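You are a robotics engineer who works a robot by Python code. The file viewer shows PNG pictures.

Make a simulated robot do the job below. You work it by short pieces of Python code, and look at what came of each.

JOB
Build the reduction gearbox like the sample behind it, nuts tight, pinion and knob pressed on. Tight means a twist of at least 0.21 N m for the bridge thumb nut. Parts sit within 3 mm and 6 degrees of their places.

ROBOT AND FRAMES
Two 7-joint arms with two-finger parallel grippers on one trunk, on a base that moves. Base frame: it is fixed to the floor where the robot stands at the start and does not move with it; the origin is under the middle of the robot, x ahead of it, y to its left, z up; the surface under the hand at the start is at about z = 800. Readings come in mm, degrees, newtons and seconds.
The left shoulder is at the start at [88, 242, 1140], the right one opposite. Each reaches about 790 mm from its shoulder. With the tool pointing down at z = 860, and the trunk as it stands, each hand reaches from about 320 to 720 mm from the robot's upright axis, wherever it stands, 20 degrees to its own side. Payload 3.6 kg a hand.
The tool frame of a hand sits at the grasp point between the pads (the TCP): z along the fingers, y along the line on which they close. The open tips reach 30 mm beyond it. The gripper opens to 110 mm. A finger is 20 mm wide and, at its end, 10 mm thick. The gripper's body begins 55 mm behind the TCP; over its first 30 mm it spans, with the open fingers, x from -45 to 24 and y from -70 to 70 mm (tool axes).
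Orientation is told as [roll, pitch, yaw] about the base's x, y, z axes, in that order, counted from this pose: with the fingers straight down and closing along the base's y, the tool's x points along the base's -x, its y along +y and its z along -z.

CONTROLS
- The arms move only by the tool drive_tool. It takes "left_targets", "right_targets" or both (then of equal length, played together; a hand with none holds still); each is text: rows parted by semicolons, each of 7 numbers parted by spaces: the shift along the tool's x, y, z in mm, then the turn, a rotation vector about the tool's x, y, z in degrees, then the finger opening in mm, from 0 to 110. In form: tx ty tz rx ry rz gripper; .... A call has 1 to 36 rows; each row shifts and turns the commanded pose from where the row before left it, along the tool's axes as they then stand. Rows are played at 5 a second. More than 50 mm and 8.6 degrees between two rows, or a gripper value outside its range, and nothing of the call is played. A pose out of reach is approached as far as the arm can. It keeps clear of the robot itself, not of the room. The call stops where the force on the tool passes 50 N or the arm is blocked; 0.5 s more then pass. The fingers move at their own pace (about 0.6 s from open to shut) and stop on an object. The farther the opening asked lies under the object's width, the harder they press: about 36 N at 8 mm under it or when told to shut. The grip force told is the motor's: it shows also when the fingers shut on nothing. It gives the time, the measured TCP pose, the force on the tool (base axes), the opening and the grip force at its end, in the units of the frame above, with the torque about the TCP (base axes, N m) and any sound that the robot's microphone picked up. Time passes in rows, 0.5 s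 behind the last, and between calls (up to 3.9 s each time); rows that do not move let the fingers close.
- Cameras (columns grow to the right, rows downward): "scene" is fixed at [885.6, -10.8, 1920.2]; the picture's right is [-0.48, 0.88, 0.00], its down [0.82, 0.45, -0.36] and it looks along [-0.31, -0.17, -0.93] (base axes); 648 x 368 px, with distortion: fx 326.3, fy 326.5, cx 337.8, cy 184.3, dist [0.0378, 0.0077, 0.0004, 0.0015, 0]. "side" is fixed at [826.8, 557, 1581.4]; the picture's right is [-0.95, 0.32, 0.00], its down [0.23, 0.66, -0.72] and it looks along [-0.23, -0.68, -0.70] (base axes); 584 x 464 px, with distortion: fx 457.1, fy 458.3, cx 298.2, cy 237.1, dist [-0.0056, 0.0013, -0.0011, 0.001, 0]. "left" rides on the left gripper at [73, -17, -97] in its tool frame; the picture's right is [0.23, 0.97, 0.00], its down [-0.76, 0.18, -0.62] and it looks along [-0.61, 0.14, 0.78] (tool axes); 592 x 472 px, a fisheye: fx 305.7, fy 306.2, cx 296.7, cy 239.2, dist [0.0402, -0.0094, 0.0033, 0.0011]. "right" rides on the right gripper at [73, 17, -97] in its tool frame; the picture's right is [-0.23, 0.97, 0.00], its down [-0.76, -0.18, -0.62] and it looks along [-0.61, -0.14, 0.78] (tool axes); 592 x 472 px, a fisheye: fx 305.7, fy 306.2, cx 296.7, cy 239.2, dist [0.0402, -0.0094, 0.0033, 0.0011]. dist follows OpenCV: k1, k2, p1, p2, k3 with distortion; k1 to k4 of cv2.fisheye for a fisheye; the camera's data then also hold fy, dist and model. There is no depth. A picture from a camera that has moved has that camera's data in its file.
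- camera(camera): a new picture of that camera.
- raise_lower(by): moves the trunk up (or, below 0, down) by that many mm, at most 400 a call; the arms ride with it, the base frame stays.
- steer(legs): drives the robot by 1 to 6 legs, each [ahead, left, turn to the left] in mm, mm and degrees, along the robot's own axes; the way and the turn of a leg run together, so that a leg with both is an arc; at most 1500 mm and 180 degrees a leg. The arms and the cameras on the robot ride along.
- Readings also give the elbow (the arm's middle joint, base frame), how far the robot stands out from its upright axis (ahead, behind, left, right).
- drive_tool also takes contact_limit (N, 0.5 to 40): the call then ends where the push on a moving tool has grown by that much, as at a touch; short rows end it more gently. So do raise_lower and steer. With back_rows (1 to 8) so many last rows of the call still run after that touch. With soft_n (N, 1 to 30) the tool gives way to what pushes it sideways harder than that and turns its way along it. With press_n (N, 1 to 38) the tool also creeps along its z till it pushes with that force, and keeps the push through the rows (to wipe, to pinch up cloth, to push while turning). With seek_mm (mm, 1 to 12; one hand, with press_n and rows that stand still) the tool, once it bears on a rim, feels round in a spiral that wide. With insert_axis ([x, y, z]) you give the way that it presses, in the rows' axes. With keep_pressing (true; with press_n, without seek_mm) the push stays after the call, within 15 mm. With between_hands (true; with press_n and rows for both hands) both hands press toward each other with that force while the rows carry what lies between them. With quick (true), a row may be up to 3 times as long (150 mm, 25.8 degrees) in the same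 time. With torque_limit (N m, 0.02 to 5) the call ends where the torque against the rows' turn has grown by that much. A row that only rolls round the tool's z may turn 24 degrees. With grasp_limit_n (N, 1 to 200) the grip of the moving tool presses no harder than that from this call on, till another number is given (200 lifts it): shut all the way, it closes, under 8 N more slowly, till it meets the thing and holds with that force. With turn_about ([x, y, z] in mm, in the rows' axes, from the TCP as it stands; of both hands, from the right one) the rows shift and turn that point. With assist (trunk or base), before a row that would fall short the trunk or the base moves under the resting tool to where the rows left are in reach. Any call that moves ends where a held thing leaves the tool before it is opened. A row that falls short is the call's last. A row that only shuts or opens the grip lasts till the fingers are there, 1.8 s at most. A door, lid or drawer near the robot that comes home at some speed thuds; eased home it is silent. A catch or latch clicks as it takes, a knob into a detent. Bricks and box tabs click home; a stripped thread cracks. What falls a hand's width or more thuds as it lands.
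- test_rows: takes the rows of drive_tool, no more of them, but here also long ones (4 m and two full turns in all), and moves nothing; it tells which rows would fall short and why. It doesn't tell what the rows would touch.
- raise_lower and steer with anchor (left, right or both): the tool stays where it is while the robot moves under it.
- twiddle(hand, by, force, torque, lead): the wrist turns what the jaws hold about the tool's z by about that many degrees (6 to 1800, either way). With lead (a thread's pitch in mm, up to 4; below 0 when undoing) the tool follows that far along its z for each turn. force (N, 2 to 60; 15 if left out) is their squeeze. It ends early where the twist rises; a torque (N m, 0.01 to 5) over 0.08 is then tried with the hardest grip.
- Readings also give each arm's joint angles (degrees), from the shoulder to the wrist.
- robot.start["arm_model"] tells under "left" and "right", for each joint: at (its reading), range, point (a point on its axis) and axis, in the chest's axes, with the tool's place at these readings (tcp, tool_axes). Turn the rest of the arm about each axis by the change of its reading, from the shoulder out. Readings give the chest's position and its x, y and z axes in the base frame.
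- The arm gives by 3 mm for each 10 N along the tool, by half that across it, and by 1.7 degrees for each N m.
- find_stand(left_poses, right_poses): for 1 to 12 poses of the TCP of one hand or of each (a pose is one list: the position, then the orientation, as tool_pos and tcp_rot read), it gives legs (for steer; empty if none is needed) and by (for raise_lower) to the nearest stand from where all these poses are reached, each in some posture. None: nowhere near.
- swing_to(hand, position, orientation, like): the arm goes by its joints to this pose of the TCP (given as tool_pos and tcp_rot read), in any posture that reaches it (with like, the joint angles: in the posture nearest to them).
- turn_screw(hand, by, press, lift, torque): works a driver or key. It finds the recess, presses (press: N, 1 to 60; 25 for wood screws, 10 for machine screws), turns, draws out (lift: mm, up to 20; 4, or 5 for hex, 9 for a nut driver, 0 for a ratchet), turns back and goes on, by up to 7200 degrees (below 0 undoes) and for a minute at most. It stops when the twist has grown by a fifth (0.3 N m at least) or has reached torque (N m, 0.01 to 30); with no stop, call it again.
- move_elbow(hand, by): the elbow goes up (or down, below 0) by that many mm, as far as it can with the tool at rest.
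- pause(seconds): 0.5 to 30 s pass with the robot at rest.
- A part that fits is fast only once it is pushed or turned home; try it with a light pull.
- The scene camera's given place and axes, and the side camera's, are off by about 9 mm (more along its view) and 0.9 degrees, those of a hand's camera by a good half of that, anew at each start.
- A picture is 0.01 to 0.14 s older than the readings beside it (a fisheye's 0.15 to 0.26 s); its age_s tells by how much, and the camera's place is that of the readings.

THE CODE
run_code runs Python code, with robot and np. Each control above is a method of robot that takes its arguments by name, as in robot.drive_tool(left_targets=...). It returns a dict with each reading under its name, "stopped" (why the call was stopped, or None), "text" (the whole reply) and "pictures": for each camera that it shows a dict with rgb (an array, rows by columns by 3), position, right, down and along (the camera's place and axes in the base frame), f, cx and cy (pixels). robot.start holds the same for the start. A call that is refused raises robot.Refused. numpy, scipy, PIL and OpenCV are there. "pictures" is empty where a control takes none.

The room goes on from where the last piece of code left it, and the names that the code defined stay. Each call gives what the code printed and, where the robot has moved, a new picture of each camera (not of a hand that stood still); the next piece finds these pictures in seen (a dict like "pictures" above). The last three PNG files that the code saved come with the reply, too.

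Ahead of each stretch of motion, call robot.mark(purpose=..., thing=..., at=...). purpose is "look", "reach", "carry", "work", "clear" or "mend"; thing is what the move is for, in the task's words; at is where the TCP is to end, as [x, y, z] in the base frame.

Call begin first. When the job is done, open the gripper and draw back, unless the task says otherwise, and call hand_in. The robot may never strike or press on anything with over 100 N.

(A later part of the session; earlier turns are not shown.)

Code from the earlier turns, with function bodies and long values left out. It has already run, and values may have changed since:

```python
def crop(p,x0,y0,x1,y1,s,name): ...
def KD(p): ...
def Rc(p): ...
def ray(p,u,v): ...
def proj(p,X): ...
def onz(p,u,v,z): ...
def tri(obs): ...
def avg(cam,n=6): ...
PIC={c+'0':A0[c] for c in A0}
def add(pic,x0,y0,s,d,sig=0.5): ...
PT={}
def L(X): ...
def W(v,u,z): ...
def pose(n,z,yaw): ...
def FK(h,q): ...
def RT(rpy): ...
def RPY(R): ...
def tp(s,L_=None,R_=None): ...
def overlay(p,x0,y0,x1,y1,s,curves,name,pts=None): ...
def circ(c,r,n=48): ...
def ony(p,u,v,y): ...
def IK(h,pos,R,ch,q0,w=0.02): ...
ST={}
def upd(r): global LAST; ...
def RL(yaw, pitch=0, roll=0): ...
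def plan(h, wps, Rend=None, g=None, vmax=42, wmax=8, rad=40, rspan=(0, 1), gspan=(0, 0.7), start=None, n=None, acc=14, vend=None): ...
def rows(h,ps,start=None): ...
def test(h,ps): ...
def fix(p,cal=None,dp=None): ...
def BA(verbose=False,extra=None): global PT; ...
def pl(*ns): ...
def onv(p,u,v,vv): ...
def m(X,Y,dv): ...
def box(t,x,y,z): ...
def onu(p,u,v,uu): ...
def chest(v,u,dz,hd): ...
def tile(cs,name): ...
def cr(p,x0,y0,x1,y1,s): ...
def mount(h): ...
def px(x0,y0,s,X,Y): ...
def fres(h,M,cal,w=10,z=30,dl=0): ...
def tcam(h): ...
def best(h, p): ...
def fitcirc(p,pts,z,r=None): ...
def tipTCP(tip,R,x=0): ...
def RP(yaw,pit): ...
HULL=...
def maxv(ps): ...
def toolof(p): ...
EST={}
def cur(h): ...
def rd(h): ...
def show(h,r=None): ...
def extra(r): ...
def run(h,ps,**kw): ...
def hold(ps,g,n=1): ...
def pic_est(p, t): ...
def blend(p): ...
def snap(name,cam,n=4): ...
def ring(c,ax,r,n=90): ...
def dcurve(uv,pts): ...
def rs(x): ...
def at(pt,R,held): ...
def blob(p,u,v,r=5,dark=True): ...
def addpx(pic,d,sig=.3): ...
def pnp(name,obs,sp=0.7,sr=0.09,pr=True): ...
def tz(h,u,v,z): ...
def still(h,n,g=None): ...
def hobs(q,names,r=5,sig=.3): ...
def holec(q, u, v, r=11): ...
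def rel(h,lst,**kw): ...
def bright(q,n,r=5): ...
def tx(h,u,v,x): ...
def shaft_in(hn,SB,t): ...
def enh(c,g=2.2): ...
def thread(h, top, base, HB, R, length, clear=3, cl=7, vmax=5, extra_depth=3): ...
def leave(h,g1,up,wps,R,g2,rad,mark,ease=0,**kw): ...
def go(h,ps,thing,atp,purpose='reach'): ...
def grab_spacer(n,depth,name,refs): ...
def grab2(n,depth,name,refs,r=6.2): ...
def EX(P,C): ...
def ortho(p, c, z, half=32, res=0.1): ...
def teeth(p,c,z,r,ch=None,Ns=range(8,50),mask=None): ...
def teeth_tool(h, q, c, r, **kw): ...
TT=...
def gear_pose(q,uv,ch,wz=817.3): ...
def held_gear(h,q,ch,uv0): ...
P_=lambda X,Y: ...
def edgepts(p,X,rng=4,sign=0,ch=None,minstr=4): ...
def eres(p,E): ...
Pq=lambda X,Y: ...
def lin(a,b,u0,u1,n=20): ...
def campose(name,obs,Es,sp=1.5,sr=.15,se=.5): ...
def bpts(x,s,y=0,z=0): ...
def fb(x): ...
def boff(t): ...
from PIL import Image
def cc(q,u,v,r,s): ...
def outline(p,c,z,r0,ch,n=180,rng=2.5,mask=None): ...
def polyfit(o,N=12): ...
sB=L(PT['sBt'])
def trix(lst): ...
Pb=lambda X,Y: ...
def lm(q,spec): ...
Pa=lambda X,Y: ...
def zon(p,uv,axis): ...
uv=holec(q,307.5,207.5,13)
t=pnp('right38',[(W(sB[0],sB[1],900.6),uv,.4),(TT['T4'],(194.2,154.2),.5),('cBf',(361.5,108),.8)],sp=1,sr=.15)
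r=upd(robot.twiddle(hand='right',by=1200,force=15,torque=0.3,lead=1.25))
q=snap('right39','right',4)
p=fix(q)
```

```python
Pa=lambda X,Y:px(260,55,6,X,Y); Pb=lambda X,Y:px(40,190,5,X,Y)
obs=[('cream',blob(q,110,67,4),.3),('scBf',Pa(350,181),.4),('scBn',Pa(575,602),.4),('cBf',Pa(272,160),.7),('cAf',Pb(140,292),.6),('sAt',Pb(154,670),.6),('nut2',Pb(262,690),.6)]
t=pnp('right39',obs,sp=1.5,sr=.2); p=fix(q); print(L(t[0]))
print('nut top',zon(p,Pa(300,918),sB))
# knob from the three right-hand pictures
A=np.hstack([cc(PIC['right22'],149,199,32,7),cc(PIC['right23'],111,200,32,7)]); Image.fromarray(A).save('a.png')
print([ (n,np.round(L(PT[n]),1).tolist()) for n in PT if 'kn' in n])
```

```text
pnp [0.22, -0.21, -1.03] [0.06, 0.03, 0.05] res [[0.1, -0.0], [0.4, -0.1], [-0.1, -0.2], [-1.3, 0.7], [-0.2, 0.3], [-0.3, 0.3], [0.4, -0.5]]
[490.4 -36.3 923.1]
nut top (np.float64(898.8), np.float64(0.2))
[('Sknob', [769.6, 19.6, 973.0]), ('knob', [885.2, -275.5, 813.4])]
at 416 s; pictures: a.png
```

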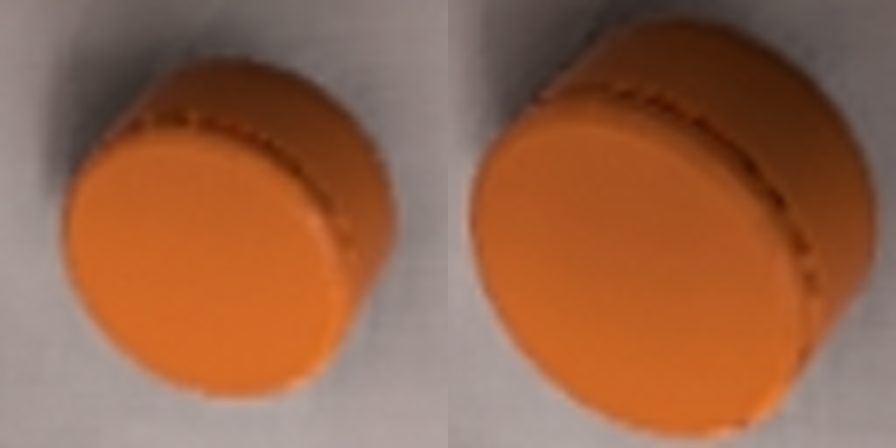

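```python
ka=fix(PIC['right22']); kb=fix(PIC['right23'])
o=outline(ka,np.array([885.2,-275.5]),813.4,14,[1,0,-1.2],mask=lambda a:(a<130)|(a>330),rng=4); print(np.round(o[::6,1],1))
overlay(ka|{'rgb':enh(ka['rgb'],1.1)},115,165,185,235,12,[(ring(PT['knob'],[0,0,1],14),(0,255,0)),(ring(PT['knob']-[0,0,14.1],[0,0,1],14),(0,255,255))],'a.png')
overlay(kb|{'rgb':enh(kb['rgb'],1.1)},75,165,145,235,12,[(ring(PT['knob'],[0,0,1],14),(0,255,0)),(ring(PT['knob']-[0,0,14.1],[0,0,1],14),(0,255,255))],'b.png')
qr=ST['right_joint angles']; ql=ST['left_joint angles']
for du in(0,-50):
 for dz in (-38,-80):
  for D in (15,20,25,30,35):
    ch=chest(104,33.5+du,dz,-23.9+D); s=f'{du} {dz} {D}: '
    for (v,u,z,yw) in [(885,-276,833,90),(885,-276,870,90),(490,19.6,950,135),(490,19.6,920,135)]:
        qq,e,el=IK('right',W(v,u,z),RL(yw),ch,[95,28,-88,60 if v>800 else 125,-125,101,63]); s+=f'R e{e:.0f} j4 {qq[3]:.0f} j2 {qq[1]:.0f} | '
    for (v,u,z,yw) in [(422.5,347.4,832,-90),(490,198,950,-90)]:
        qq,e,el=IK('left',W(v,u,z),RL(yw),ch,ql); s+=f'L e{e:.0f} j4 {qq[3]:.0f} | '
    print(s)
```

```text
[14.1 14.2 14.2 14.2 14.3 14.2 14.3 14.3 14.4 14.6 14.8 14.2 14.3 14.1]
0 -38 15: R e23 j4 11 j2 30 | R e20 j4 11 j2 30 | R e0 j4 132 j2 36 | R e0 j4 133 j2 36 | L e0 j4 132 | L e0 j4 117 | 
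0 -38 20: R e11 j4 11 j2 36 | R e8 j4 11 j2 37 | R e0 j4 137 j2 42 | R e0 j4 138 j2 43 | L e0 j4 127 | L e0 j4 111 | 
0 -38 25: R e1 j4 12 j2 43 | R e0 j4 21 j2 48 | R e0 j4 142 j2 50 | R e0 j4 143 j2 50 | L e0 j4 122 | L e0 j4 106 | 
0 -38 30: R e0 j4 30 j2 59 | R e0 j4 34 j2 61 | R e12 j4 144 j2 55 | R e14 j4 144 j2 55 | L e0 j4 117 | L e0 j4 100 | 
0 -38 35: R e0 j4 37 j2 69 | R e0 j4 40 j2 71 | R e30 j4 144 j2 59 | R e33 j4 144 j2 59 | L e0 j4 112 | L e0 j4 94 | 
0 -80 15: R e8 j4 11 j2 31 | R e7 j4 11 j2 31 | R e0 j4 134 j2 34 | R e0 j4 135 j2 35 | L e0 j4 138 | L e0 j4 119 | 
0 -80 20: R e0 j4 25 j2 44 | R e0 j4 27 j2 45 | R e0 j4 139 j2 41 | R e0 j4 140 j2 42 | L e0 j4 133 | L e0 j4 113 | 
0 -80 25: R e0 j4 37 j2 57 | R e0 j4 38 j2 58 | R e0 j4 143 j2 49 | R e4 j4 144 j2 48 | L e0 j4 128 | L e0 j4 107 | 
0 -80 30: R e0 j4 43 j2 67 | R e0 j4 44 j2 68 | R e15 j4 144 j2 53 | R e23 j4 144 j2 52 | L e0 j4 122 | L e0 j4 102 | 
0 -80 35: R e0 j4 47 j2 76 | R e0 j4 48 j2 77 | R e33 j4 144 j2 58 | R e41 j4 144 j2 58 | L e0 j4 117 | L e0 j4 96 | 
-50 -38 15: R e18 j4 11 j2 25 | R e15 j4 11 j2 25 | R e0 j4 125 j2 26 | R e0 j4 125 j2 26 | L e0 j4 129 | L e0 j4 119 | 
-50 -38 20: R e5 j4 11 j2 32 | R e2 j4 11 j2 32 | R e0 j4 130 j2 32 | R e0 j4 130 j2 33 | L e0 j4 125 | L e0 j4 114 | 
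-50 -38 25: R e0 j4 30 j2 47 | R e0 j4 34 j2 49 | R e0 j4 135 j2 39 | R e0 j4 135 j2 39 | L e0 j4 120 | L e0 j4 108 | 
-50 -38 30: R e0 j4 40 j2 59 | R e0 j4 43 j2 61 | R e0 j4 140 j2 46 | R e0 j4 140 j2 47 | L e0 j4 115 | L e0 j4 102 | 
-50 -38 35: R e0 j4 46 j2 69 | R e0 j4 48 j2 71 | R e2 j4 144 j2 53 | R e4 j4 144 j2 53 | L e0 j4 109 | L e0 j4 96 | 
-50 -80 15: R e2 j4 11 j2 26 | R e1 j4 12 j2 26 | R e0 j4 126 j2 25 | R e0 j4 127 j2 25 | L e0 j4 135 | L e0 j4 121 | 
-50 -80 20: R e0 j4 35 j2 44 | R e0 j4 36 j2 45 | R e0 j4 131 j2 31 | R e0 j4 133 j2 32 | L e0 j4 130 | L e0 j4 116 | 
-50 -80 25: R e0 j4 45 j2 56 | R e0 j4 45 j2 56 | R e0 j4 136 j2 38 | R e0 j4 138 j2 38 | L e0 j4 125 | L e0 j4 110 | 
-50 -80 30: R e0 j4 51 j2 66 | R e0 j4 51 j2 66 | R e0 j4 141 j2 45 | R e0 j4 142 j2 46 | L e0 j4 120 | L e0 j4 104 | 
-50 -80 35: R e0 j4 55 j2 75 | R e0 j4 55 j2 75 | R e6 j4 144 j2 51 | R e13 j4 144 j2 50 | L e0 j4 115 | L e0 j4 98 |
at 416 s; pictures: a.png, b.png
```

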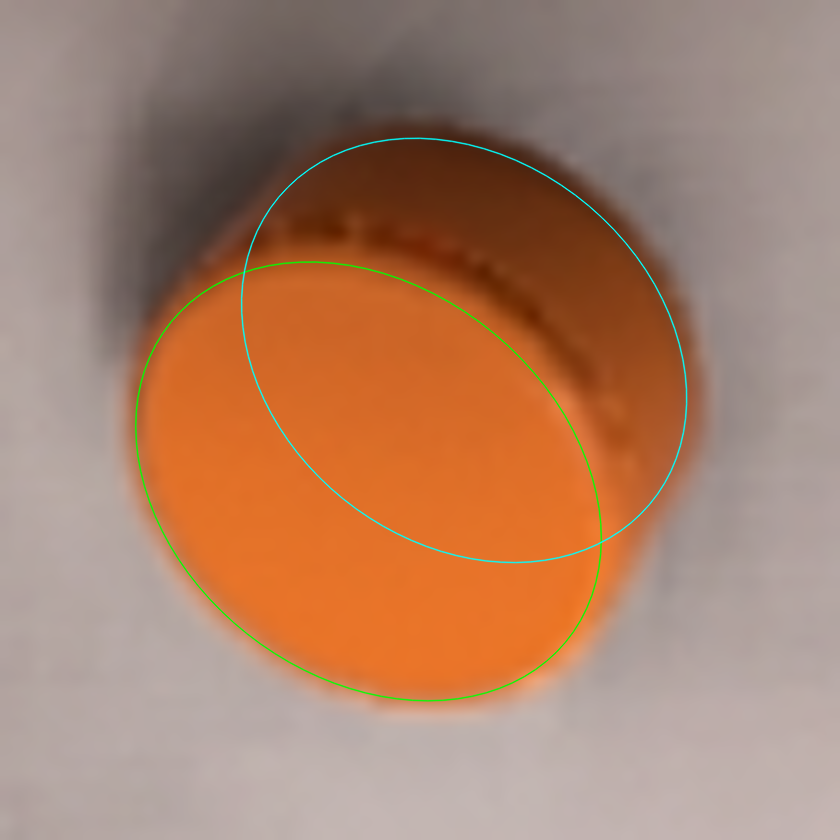

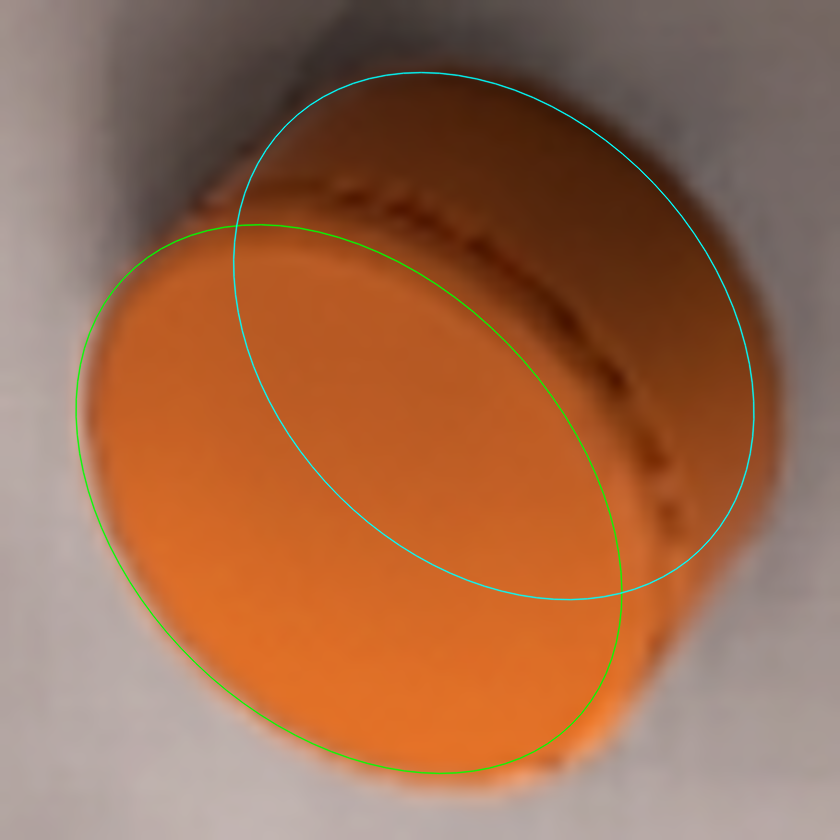

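```python
print(HULL)
for dv in(-10,4):
  ch=chest(104+dv,33.5-60,-38,-23.9+27)
  for yw,pt in [(20,6),(30,6),(45,6),(30,0),(30,8)]:
    R=RP(yw,pt); tcp=tipTCP((885.2,-275.8,802.5),R)
    qq,e,el=IK('right',W(*tcp),R,ch,[95,40,-88,50,-125,101,130]); print(dv,yw,pt,np.round(tcp),'wrist',np.round(L(W(*tcp)+R@[0,0,-190])),'maxv',round(maxv([(W(*tcp),R,44)])),np.round(qq).tolist(),round(e,1),el)
  for yw in(120,150,180):
    R=RP(yw,6); tcp=tipTCP((490,19.7,893),R); qq,e,el=IK('right',W(*tcp),R,ch,[100,40,-88,130,-125,110,100]); print('   plate',yw,np.round(qq).tolist(),round(e,1))
  for pos in[(422.5,347.4,833),(490,198,925),(467,349,894)]:
    qq,e,el=IK('left',W(*pos),RL(-90),ch,ql); print('   left',pos,np.round(qq).tolist(),round(e,1),el)
```

```text
[[ -24  -57  -55]
 [ -24  -57 -110]
 [ -24   57  -55]
 [ -24   57 -110]
 [  24  -57  -55]
 [  24  -57 -110]
 [  24   57  -55]
 [  24   57 -110]
 [ -45  -17  -55]
 [ -45  -17 -100]
 [ -45   17  -55]
 [ -45   17 -100]]
-10 20 6 [ 882. -277.  832.] wrist [ 864. -284. 1021.] maxv 925 [89.0, 56.0, -81.0, 43.0, -120.0, 92.0, 146.0] 0.0 [ 579.4 -323.2 1058.6]
-10 30 6 [ 882. -277.  832.] wrist [ 865. -287. 1021.] maxv 927 [90.0, 56.0, -81.0, 42.0, -119.0, 92.0, 135.0] 0.0 [ 580.4 -321.1 1059.1]
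-10 45 6 [ 883. -278.  832.] wrist [ 869. -292. 1021.] maxv 936 [90.0, 55.0, -82.0, 39.0, -117.0, 93.0, 117.0] 0.0 [ 583.  -315.3 1059.6]
-10 30 0 [ 885. -276.  832.] wrist [ 885. -276. 1022.] maxv 942 [93.0, 46.0, -85.0, 24.0, -121.0, 99.0, 124.0] 0.0 [ 598.4 -270.2 1060.8]
-10 30 8 [ 882. -278.  832.] wrist [ 859. -291. 1020.] maxv 924 [89.0, 58.0, -80.0, 46.0, -118.0, 90.0, 137.0] 0.0 [ 574.8 -332.6 1058.2]
   plate 120 [94.0, 46.0, -77.0, 136.0, -127.0, 113.0, 139.0] 0.0
   plate 150 [99.0, 46.0, -82.0, 133.0, -122.0, 110.0, 109.0] 0.0
   plate 180 [103.0, 44.0, -87.0, 131.0, -118.0, 109.0, 79.0] 0.0
   left (422.5, 347.4, 833) [99.0, 45.0, -99.0, 115.0, 111.0, -96.0, -17.0] 0.0 [ 199.3  523.4 1077.4]
   left (490, 198, 925) [111.0, 17.0, -96.0, 104.0, 128.0, -102.0, 1.0] 0.0 [ 319.2  430.4 1139. ]
   left (467, 349, 894) [106.0, 39.0, -96.0, 106.0, 122.0, -102.0, -18.0] 0.0 [ 228.   510.3 1109.2]
4 20 6 [ 882. -277.  832.] wrist [ 864. -284. 1021.] maxv 925 [88.0, 61.0, -81.0, 52.0, -120.0, 91.0, 151.0] 0.0 [ 583.2 -343.8 1059.9]
4 30 6 [ 882. -277.  832.] wrist [ 865. -287. 1021.] maxv 927 [89.0, 60.0, -81.0, 51.0, -119.0, 91.0, 140.0] 0.0 [ 584.  -342.5 1060.6]
4 45 6 [ 883. -278.  832.] wrist [ 869. -292. 1021.] maxv 936 [89.0, 60.0, -82.0, 48.0, -117.0, 92.0, 122.0] 0.0 [ 586.1 -338.7 1061.2]
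4 30 0 [ 885. -276.  832.] wrist [ 885. -276. 1022.] maxv 942 [92.0, 54.0, -85.0, 39.0, -121.0, 99.0, 132.0] 0.0 [ 600.4 -308.  1062.3]
4 30 8 [ 882. -278.  832.] wrist [ 859. -291. 1020.] maxv 924 [88.0, 62.0, -80.0, 54.0, -118.0, 89.0, 142.0] 0.0 [ 578.6 -351.9 1060.1]
   plate 120 [93.0, 45.0, -77.0, 138.0, -128.0, 114.0, 142.0] 0.0
   plate 150 [98.0, 44.0, -82.0, 135.0, -122.0, 110.0, 112.0] 0.0
   plate 180 [103.0, 43.0, -87.0, 133.0, -118.0, 109.0, 83.0] 0.0
   left (422.5, 347.4, 833) [99.0, 47.0, -100.0, 118.0, 110.0, -96.0, -16.0] 0.0 [ 202.9  527.7 1078.1]
   left (490, 198, 925) [111.0, 18.0, -96.0, 108.0, 128.0, -101.0, 3.0] 0.0 [ 327.9  436.4 1141.1]
   left (467, 349, 894) [106.0, 41.0, -97.0, 110.0, 122.0, -102.0, -17.0] 0.0 [ 231.8  515.6 1110.2]
at 416 s; pictures: none, as the robot has not moved
```

```python
EST['right']=t; Rk=RP(35,6)
robot.mark(purpose='clear',thing='bridge thumb nut',at=W(770,-276,915).tolist())
l0=L(t[0])
ps=plan('right',[(l0[0],l0[1],965),(600,-190,960),(770,-276,915)],Rk,g=48,rad=[20,80],rspan=(.12,.95),gspan=(.2,.6))
print(len(ps)); test('right',ps); run('right',ps)
```

```text
21
21 rows: every row is in reach
right t 420.8 L [770.7, -274.4, 915.7] est [770.0, -276.0, 915.0] rot [0.4, -5.8, 35.1] F [0.2, 0.1, -0.7] T [-0.03, -0.01, 0.01] open 47.8 gf 0.1 q [98, 36, -79, 58, -130, 108, 132] stop None
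at 421 s; pictures: scene, right, side
```

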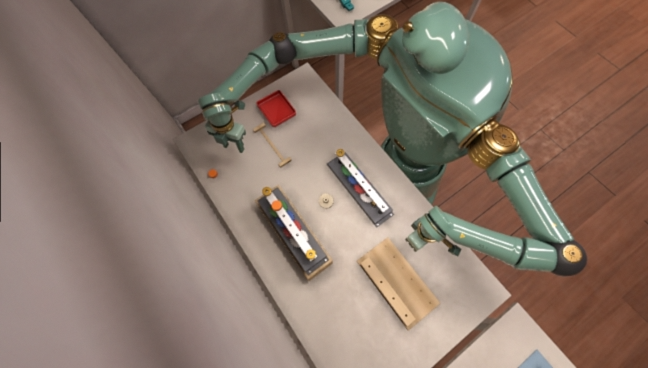

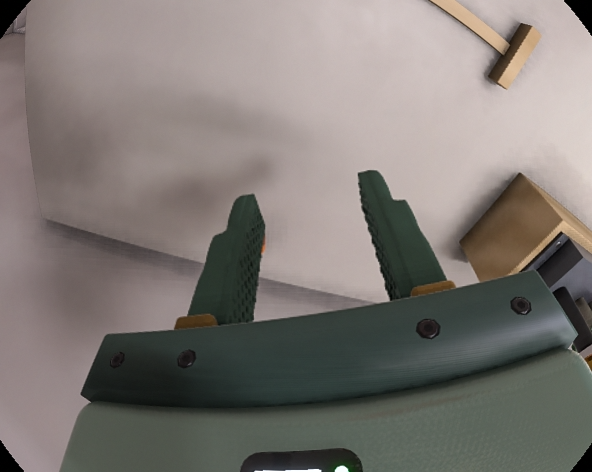

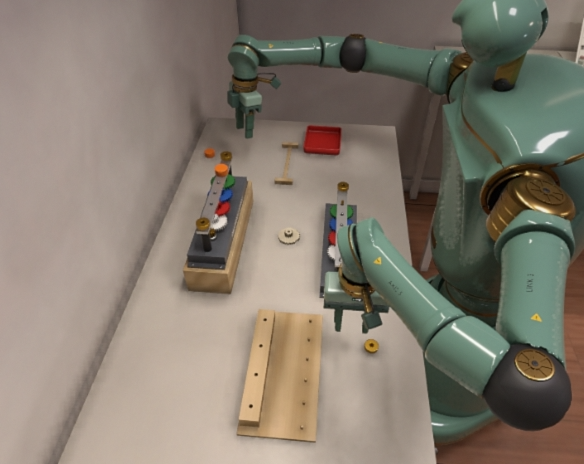

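```python
qq=ST['right_joint angles']
for f in(.33,.66,1):
    qq,e,el=IK('right',W(770,-276,915),Rk,chest(104+4*f,33.5-60*f,-38,-23.9+27*f),qq); print(np.round(qq).tolist(),round(e,1),el)
if qq[6]<168 and e<1:
    robot.mark(purpose='reach',thing='bridge thumb nut',at=W(467.6,348.9,893.8).tolist())
    r=upd(robot.steer(legs=[[-10,-60,27]],anchor='both')); EST.clear(); show('left'); show('right'); print(r['stopped']); bx=ST['robot x, y, heading']; print(bx,L(np.array([bx[0],bx[1],0])),ST['trunk travel left (down, up)'])
```

```text
[96.0, 53.0, -77.0, 74.0, -130.0, 109.0, 140.0] 0.0 [ 490.1 -404.4 1080.6]
[93.0, 68.0, -76.0, 85.0, -128.0, 107.0, 145.0] 0.0 [ 500.6 -426.  1083.4]
[91.0, 84.0, -76.0, 94.0, -124.0, 104.0, 150.0] 0.0 [ 507.  -438.3 1094.8]
left t 425.5 L [466.0, 348.2, 893.4] est [466.0, 348.2, 893.4] rot [0.2, -0.2, -89.9] F [0.2, -0.5, 0.0] T [0.01, 0.01, -0.02] open 39.2 gf 0.1 q [106, 41, -97, 110, 121, -101, -17] stop None
right t 425.5 L [772.2, -272.9, 915.4] est [772.2, -272.9, 915.4] rot [0.5, -6.2, 35.4] F [-0.6, -0.6, -0.1] T [-0.02, -0.01, 0.02] open 47.8 gf 0.1 q [87, 84, -72, 94, -124, 104, 149] stop None
None
[93.6, -67.5, 3.4] [113.  -23.4   0. ] [-221.0, 542.0]
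at 425 s; pictures: scene, side
```

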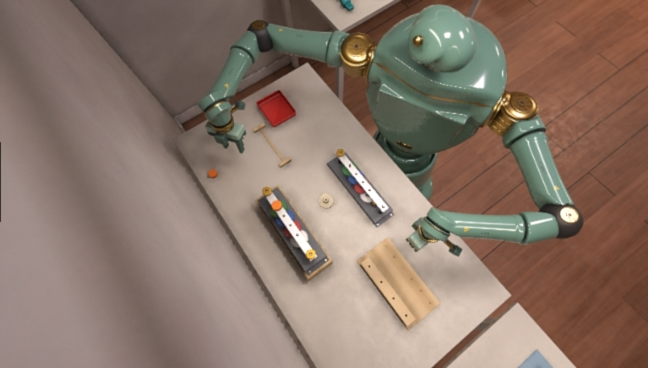

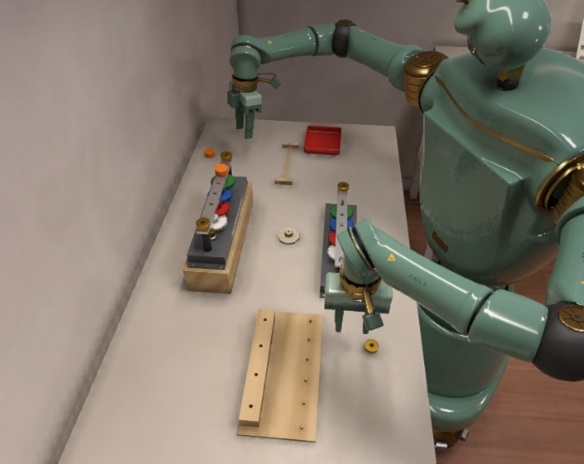

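```python
q=snap('left56','left',4); p=fix(q)
print([ (n,np.round(proj(p,PT[n])[0]).tolist()) for n in PT if n[0] in 'rp' and 0<proj(p,PT[n])[0][0]<592 and 0<proj(p,PT[n])[0][1]<300])
overlay(p|{'rgb':enh(q['rgb'],1.0)},150,0,592,320,2.5,[(ring(PT[n],[0,0,1],3),(255,0,0)) for n in PT if n[0] in 'rp' or n=='nut2'],'a.png')
```

```text
[('r1b', [488.0, 248.0]), ('r2b', [528.0, 186.0]), ('r2t', [584.0, 243.0]), ('r3b', [567.0, 114.0])]
at 425 s; pictures: a.png
```

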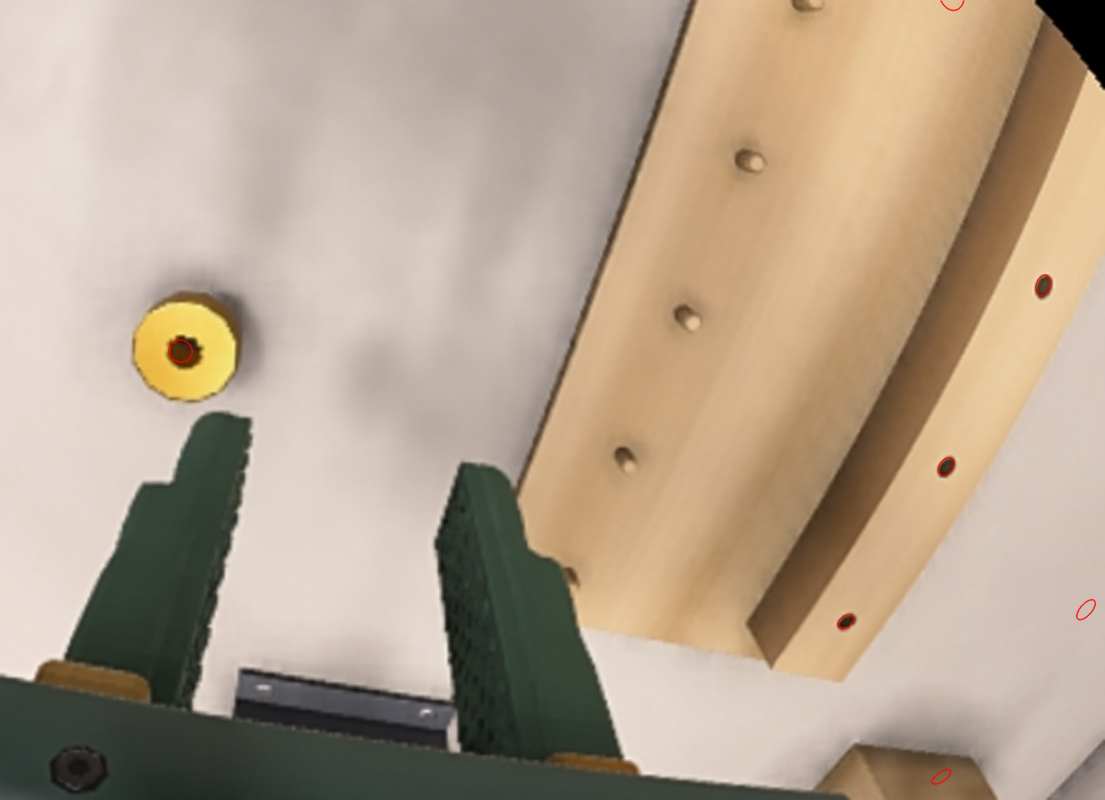

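```python
uvn=holec(q,223.5,140.5,11); print(uvn)
t=pnp('left56',hobs(q,['r1b','r2b','r3b'],6),sp=1,sr=.1); p=fix(q); print(L(t[0]))
cn=L(onz(p,*uvn,811.5)); print(cn,L(PT['nut2']))
pf=polyfit(outline(p,cn,811.5,13,[1,1,-1.2])); print(pf)
yn=-90+((pf[2]+15)+15)%30-15; print(yn)
EST['left']=t
ps=plan('left',[(cn[0],cn[1],875),(cn[0],cn[1],833)],RL(yn),g=38,vmax=20,acc=7,rad=22,rspan=(0,.6)); ps+=hold(ps,0)
test('left',ps)
go('left',ps,'bridge thumb nut',(cn[0],cn[1],833))
q=snap('left57','left',4)
uv0=proj(tcam('left'),np.array([0,0,21.5]))[0]; uv=holec(q,*uv0,14); print(uv0,uv,[np.round(tz('left',*uv,z),2).tolist() for z in(20.5,21.5,22.5)])
overlay(tcam('left')|{'rgb':enh(q['rgb'],1.1)},230,140,350,260,8,[(ring(np.array([0,0,21.5]),[0,0,1],13.5),(255,0,0))],'a.png')
```

```text
(223.3896026611328, 140.447021484375)
pnp [-0.63, 0.24, 0.26] [0.0, -0.01, -0.0] res [[-0.1, 0.1], [0.1, -0.0], [0.0, -0.1]]
[465.4 349.2 893.1]
[423.2 348.2 811.5] [422.5 347.4 809.5]
([12.98, 0.06, 0.18], 'corner phase', np.float64(19.6), 'amp', np.float64(0.13))
-85.4
8 rows: every row is in reach
left t 427.7 L [424.3, 347.1, 831.9] est [423.2, 348.2, 833.0] rot [0.0, 0.0, -85.5] F [0.0, -0.1, 0.1] T [-0.01, 0.03, -0.01] open 27.0 gf 36.4 q [99, 46, -100, 118, 110, -95, -12] stop None
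[288.2 201.3] (288.1662902832031, 202.25534057617188) [[0.11, -0.04, 20.5], [-0.5, 0.07, 21.5], [-1.1, 0.18, 22.5]]
at 428 s; pictures: scene, left, side, a.png
```

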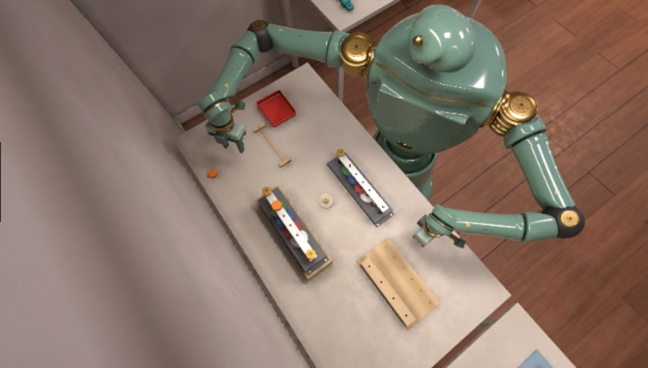

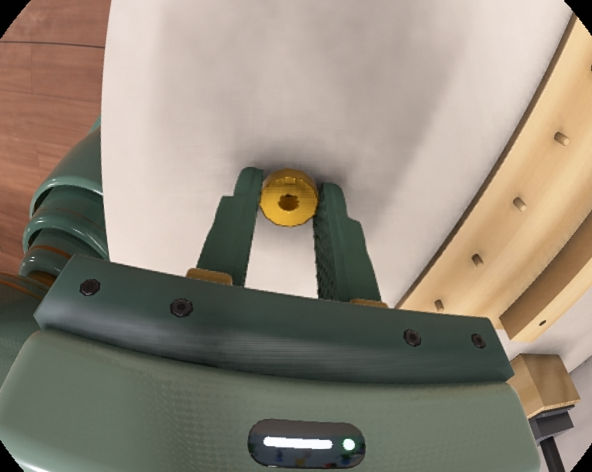

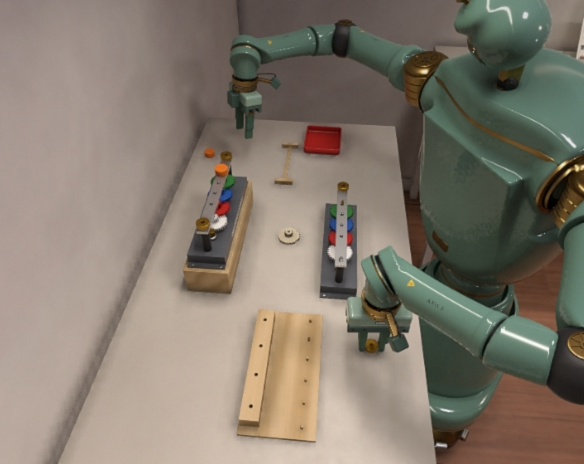

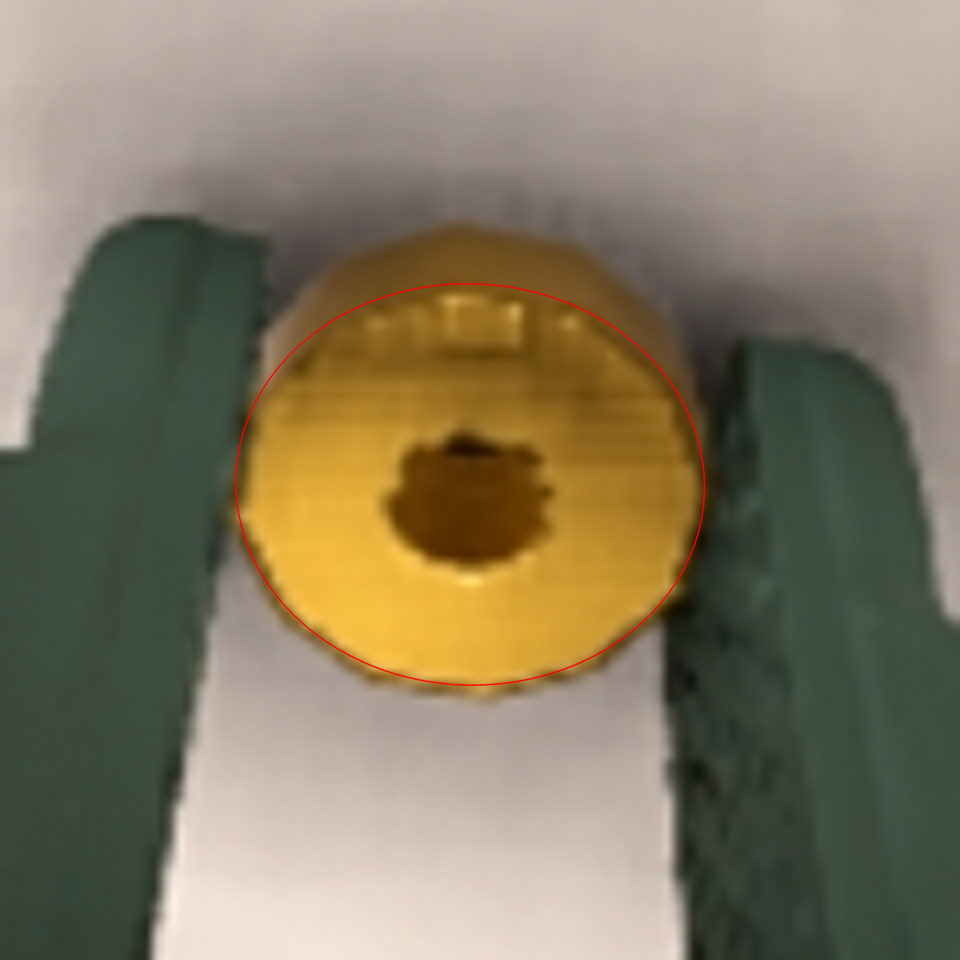

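```python
NB=np.array([0,0,33.]); R=RL(-85.4); sA=L(PT['sAt'])
tg=at(sA+[0,0,15],R,NB)
ps=plan('left',[(423.2,348.2,955),(tg[0],tg[1],962),tuple(tg)],R,rad=[70,16],vmax=36,acc=12)
test('left',ps)
go('left',ps,'bridge thumb nut',tuple(tg),'carry')
q=snap('left58','left',4); p=fix(q)
overlay(p|{'rgb':enh(q['rgb'],1.1)},200,40,480,310,4,[(ring(PT[n],[0,0,1],3),(255,0,0)) for n in ['cream','cAf','cAn','sAt']],'a.png')
```

```text
11 rows: every row is in reach
left t 430.5 L [490.6, 195.7, 943.2] est [490.5, 198.2, 943.7] rot [0.0, 0.0, -85.5] F [-0.5, 0.3, -0.5] T [-0.01, 0.03, 0.01] open 27.0 gf 35.6 q [115, 17, -97, 107, 131, -100, 6] stop None
at 430 s; pictures: scene, left, side, a.png
```

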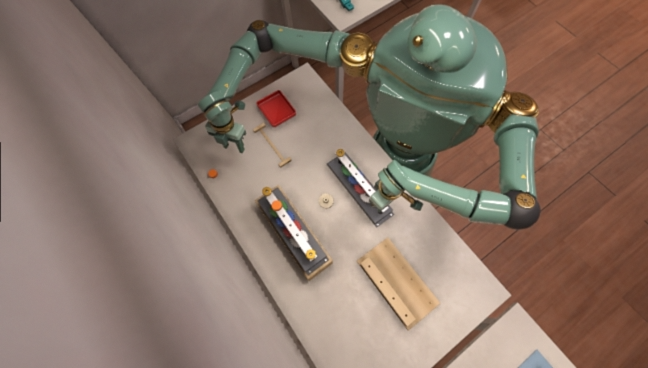

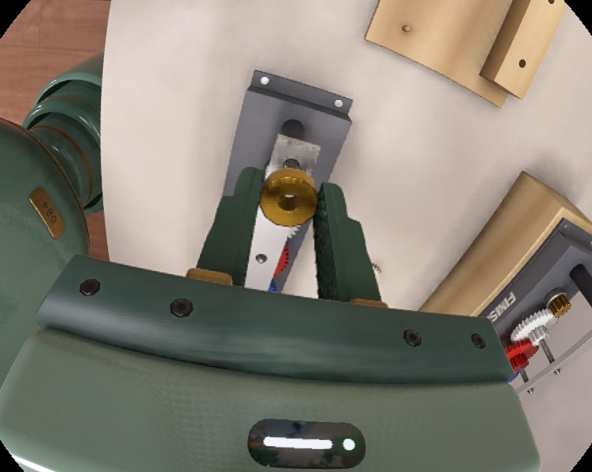

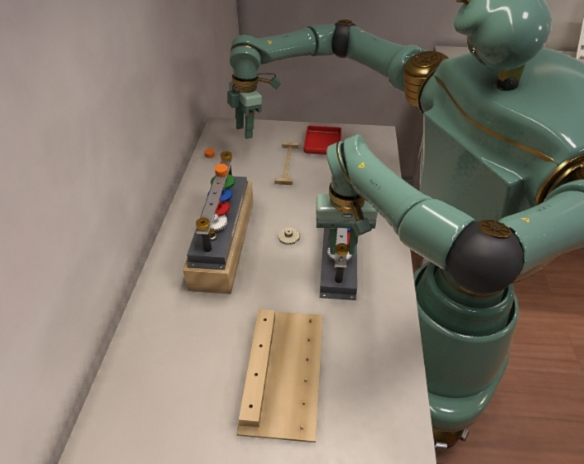

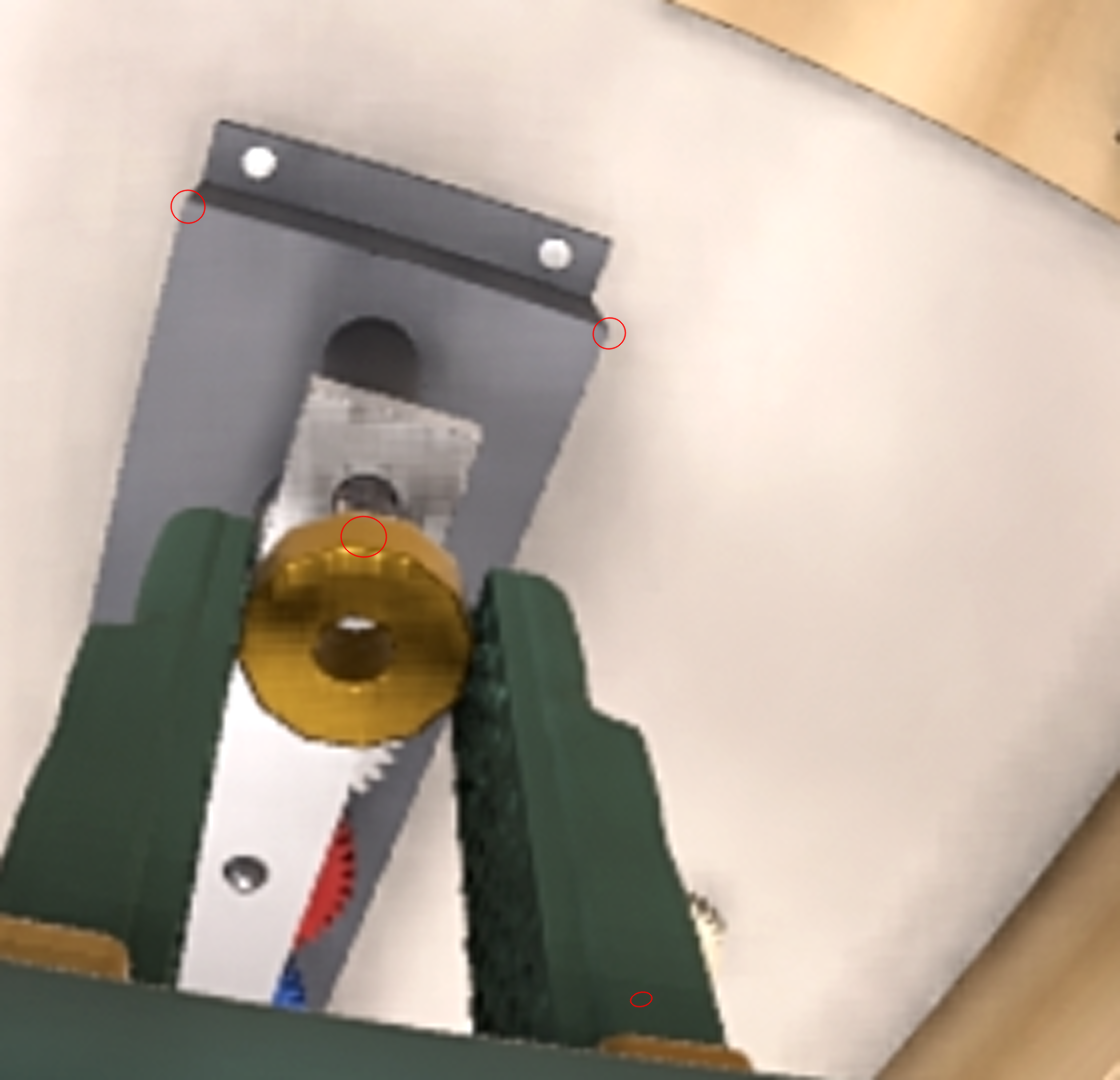

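```python
Pa=lambda X,Y:px(200,40,4,X,Y)
obs=hobs(q,['r1b'],6)+[('cAn',Pa(187,202),.4),('cAf',Pa(609,332),.4),(W(490.5,128.6,886.3),Pa(245,873),.8)]
t=pnp('left58',obs,sp=1.2,sr=.12); p=fix(q); print(L(t[0]),np.round(L(t[0]+t[1]@NB),2).tolist(),np.round(sA,2).tolist())
uv=holec(q,288.2,202.3,14); print(uv,np.round(tz('left',*uv,20.7),2))
overlay(p|{'rgb':enh(q['rgb'],1.0)},255,110,335,235,9,[(ring(W(sA[0],sA[1],886.3),[0,0,1],4),(255,0,0)),(ring(W(sA[0],sA[1],886.3),[0,0,1],4.8),(255,255,0)),(ring(W(sA[0],sA[1],823.3),[0,0,1],8),(0,255,0))],'a.png')
```

```text
pnp [0.21, -0.6, -0.78] [0.01, 0.02, 0.01] res [[0.1, 0.1], [-0.2, 0.4], [0.1, -0.2], [0.3, -1.6]]
[490.4 196.4 942.8] [490.43, 196.4, 909.85] [490.48, 198.22, 895.67]
(287.5538024902344, 203.52310180664062) [-0.7 -0.1 20.7]
at 430 s; pictures: a.png
```

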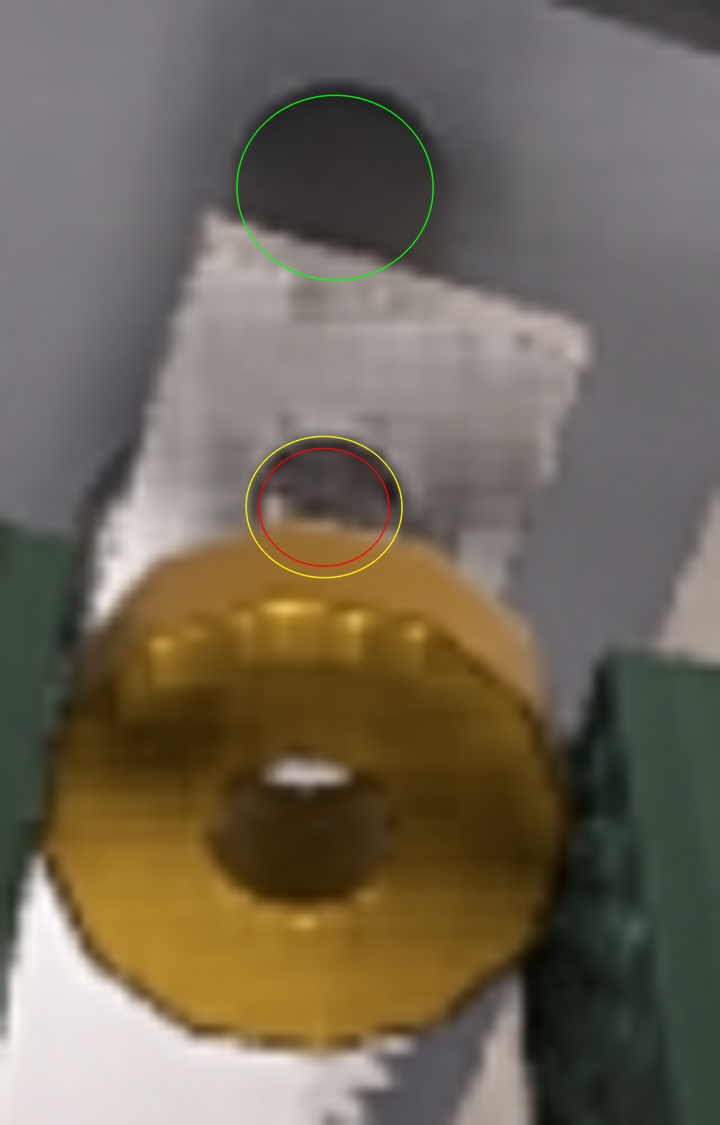

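```python
EST['left']=t; sA2=sA+[.2,.1,0]
robot.mark(purpose='carry',thing='bridge thumb nut',at=W(*at(sA2-[0,0,3],R,NB)).tolist())
zr0=L(rd('left')[0])[2]; zt0=L(t[0])[2]
ps=plan('left',[at(sA2+[0,0,7],R,NB),at(sA2-[0,0,7],R,NB)],R,vmax=3,acc=2,rad=2,rspan=(0,.3))
run('left',ps,contact_limit=4); print(len(ps),'nut bottom z',zt0+L(rd('left')[0])[2]-zr0-33)
q=snap('left59','left',4); p=fix(q)
overlay(p|{'rgb':enh(q['rgb'],1.1)},200,40,480,310,4,[(ring(PT[n],[0,0,1],3),(255,0,0)) for n in ['cAf','cAn']],'a.png')
```

```text
left t 432.7 L [491.4, 198.5, 927.3] est [491.4, 198.5, 927.3] rot [-0.1, 0.0, -85.5] F [-1.3, -0.6, -1.1] T [0.01, 0.06, -0.01] open 27.0 gf 36.1 q [113, 18, -98, 107, 128, -99, 6] stop stopped in row 8 (left hand): the force on the tool changed by as much as was asked; the commanded pose now lies on the row's line, as far along as the tool got
  >> ["stopped in row 8 (left hand): the force on the tool changed by as much as was asked; the commanded pose now lies on the row's line, as far along as the tool got"]
9 nut bottom z 893.9458129711722
at 433 s; pictures: scene, left, side, a.png
```

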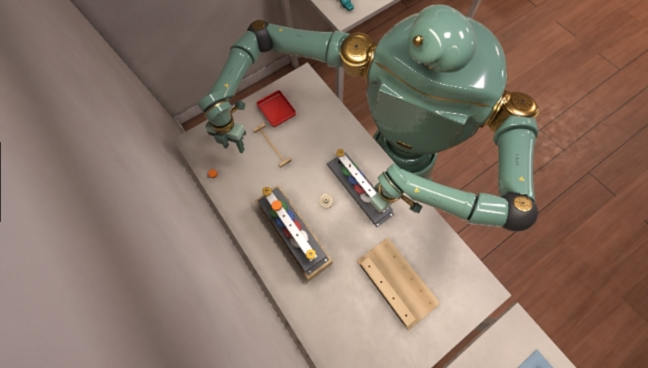

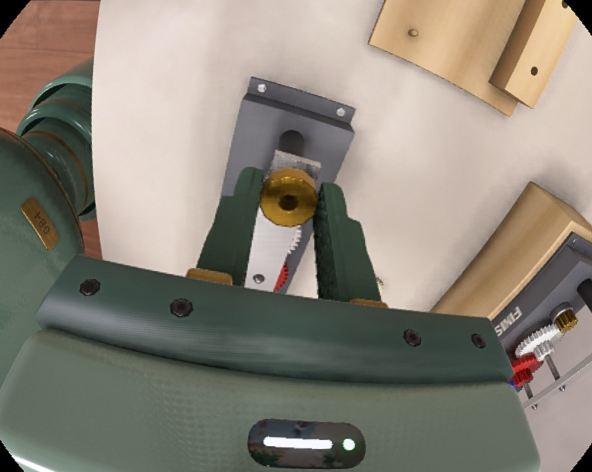

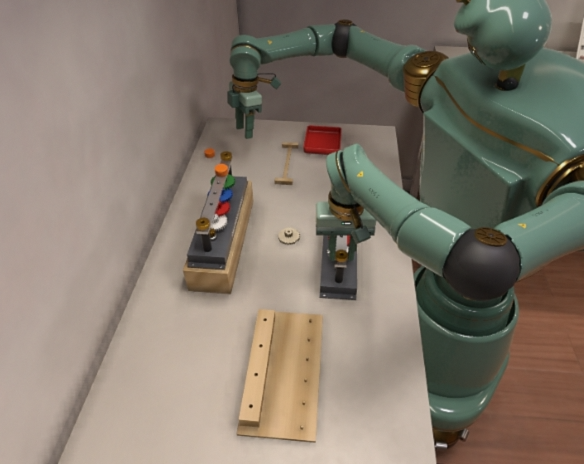

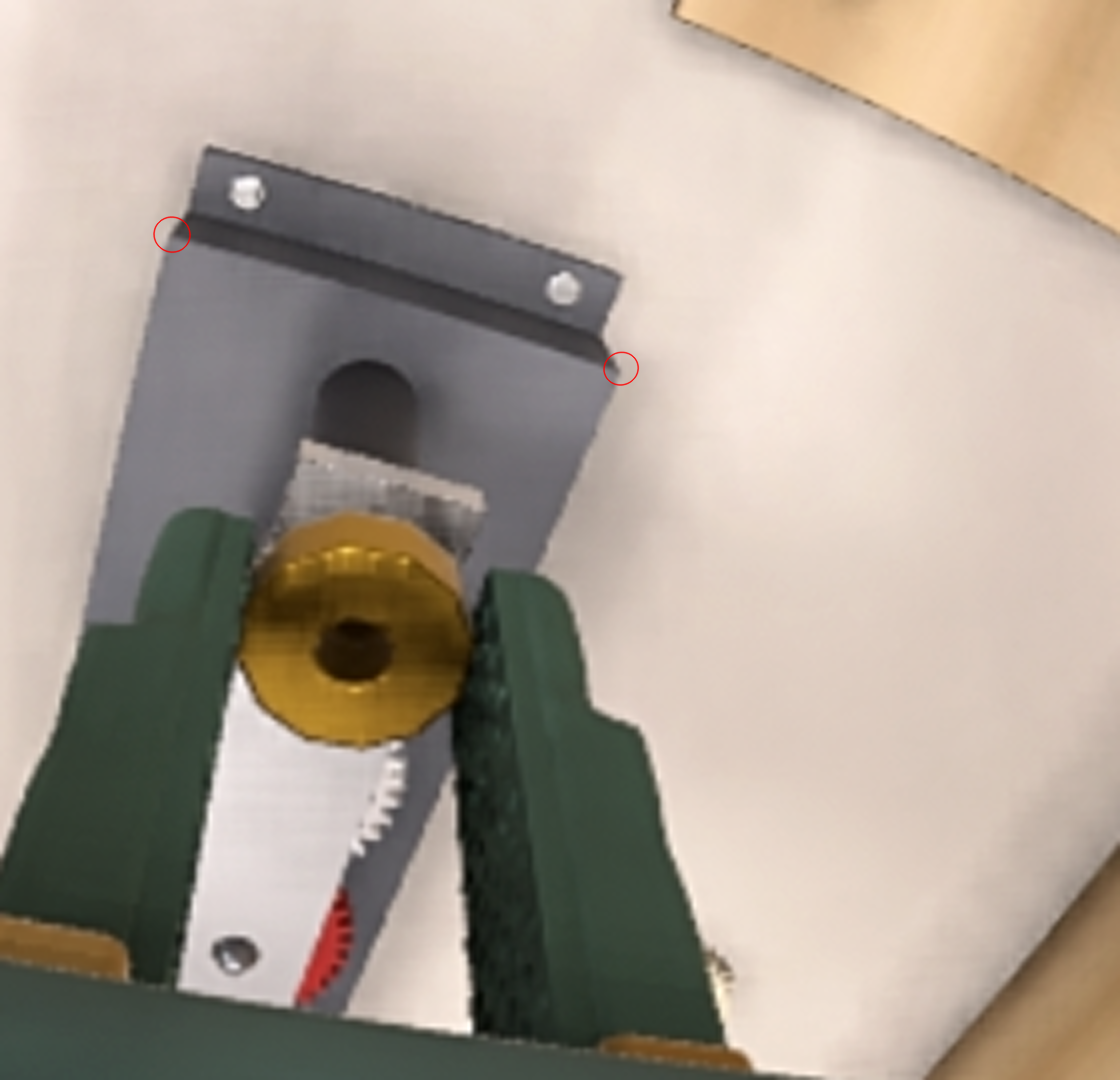

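```python
print([l for l in LAST['text'].split('\n') if 'allow' in l])
robot.mark(purpose='work',thing='bridge thumb nut',at=W(sA[0],sA[1],921).tolist())
r=rel('left',[[0,0,0,0,0,a,0] for a in (10,20,23,23,23,23,14,6)],press_n=4,torque_limit=.15)
if not r['stopped']:
    rel('left',[[0,0,-1.2,0,0,0,35]]+[[0,0,dz,0,0,-a,35] for a,dz in ((14,-.6),(23,-.4),(23,0),(23,0),(23,0),(23,0),(20,0),(8,0))])
    r=upd(robot.twiddle(hand='left',by=1800,force=15,torque=0.3,lead=1.25)); EST.pop('left',None); show('left'); print(r['fingers rolled'],r['strokes'],r['stopped'],[l for l in r['text'].split('\n') if 'sound' in l or 'heard' in l or 'allow' in l])
q=snap('left60','left',4)
```

```text
["left joints allow a turn about the tool's z of: [210.0, -210.0]"]
left t 434.7 L [491.2, 198.8, 926.8] est [491.2, 198.8, 926.8] rot [0.0, 0.1, 132.8] F [-4.3, -1.2, 3.4] T [0.04, 0.1, 0.0] open 27.0 gf 36.2 q [92, 17, -76, 107, 130, -130, -119] stop None
left t 436.9 L [490.9, 198.8, 927.2] est [490.9, 198.8, 927.2] rot [-0.1, 0.1, -70.2] F [-1.1, -0.0, -0.5] T [-0.01, -0.03, -0.01] open 34.7 gf 0.1 q [118, 17, -103, 107, 128, -93, 18] stop None
left t 504.4 L [490.8, 198.8, 923.4] est [490.8, 198.8, 923.4] rot [-0.3, -0.3, 78.4] F [-0.2, -0.1, 0.5] T [0.0, -0.01, 0.01] open 39.2 gf 0.1 q [91, 16, -74, 108, 130, -132, -172] stop None
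1290.0 8 None []
at 504 s; pictures: scene, left, side
```

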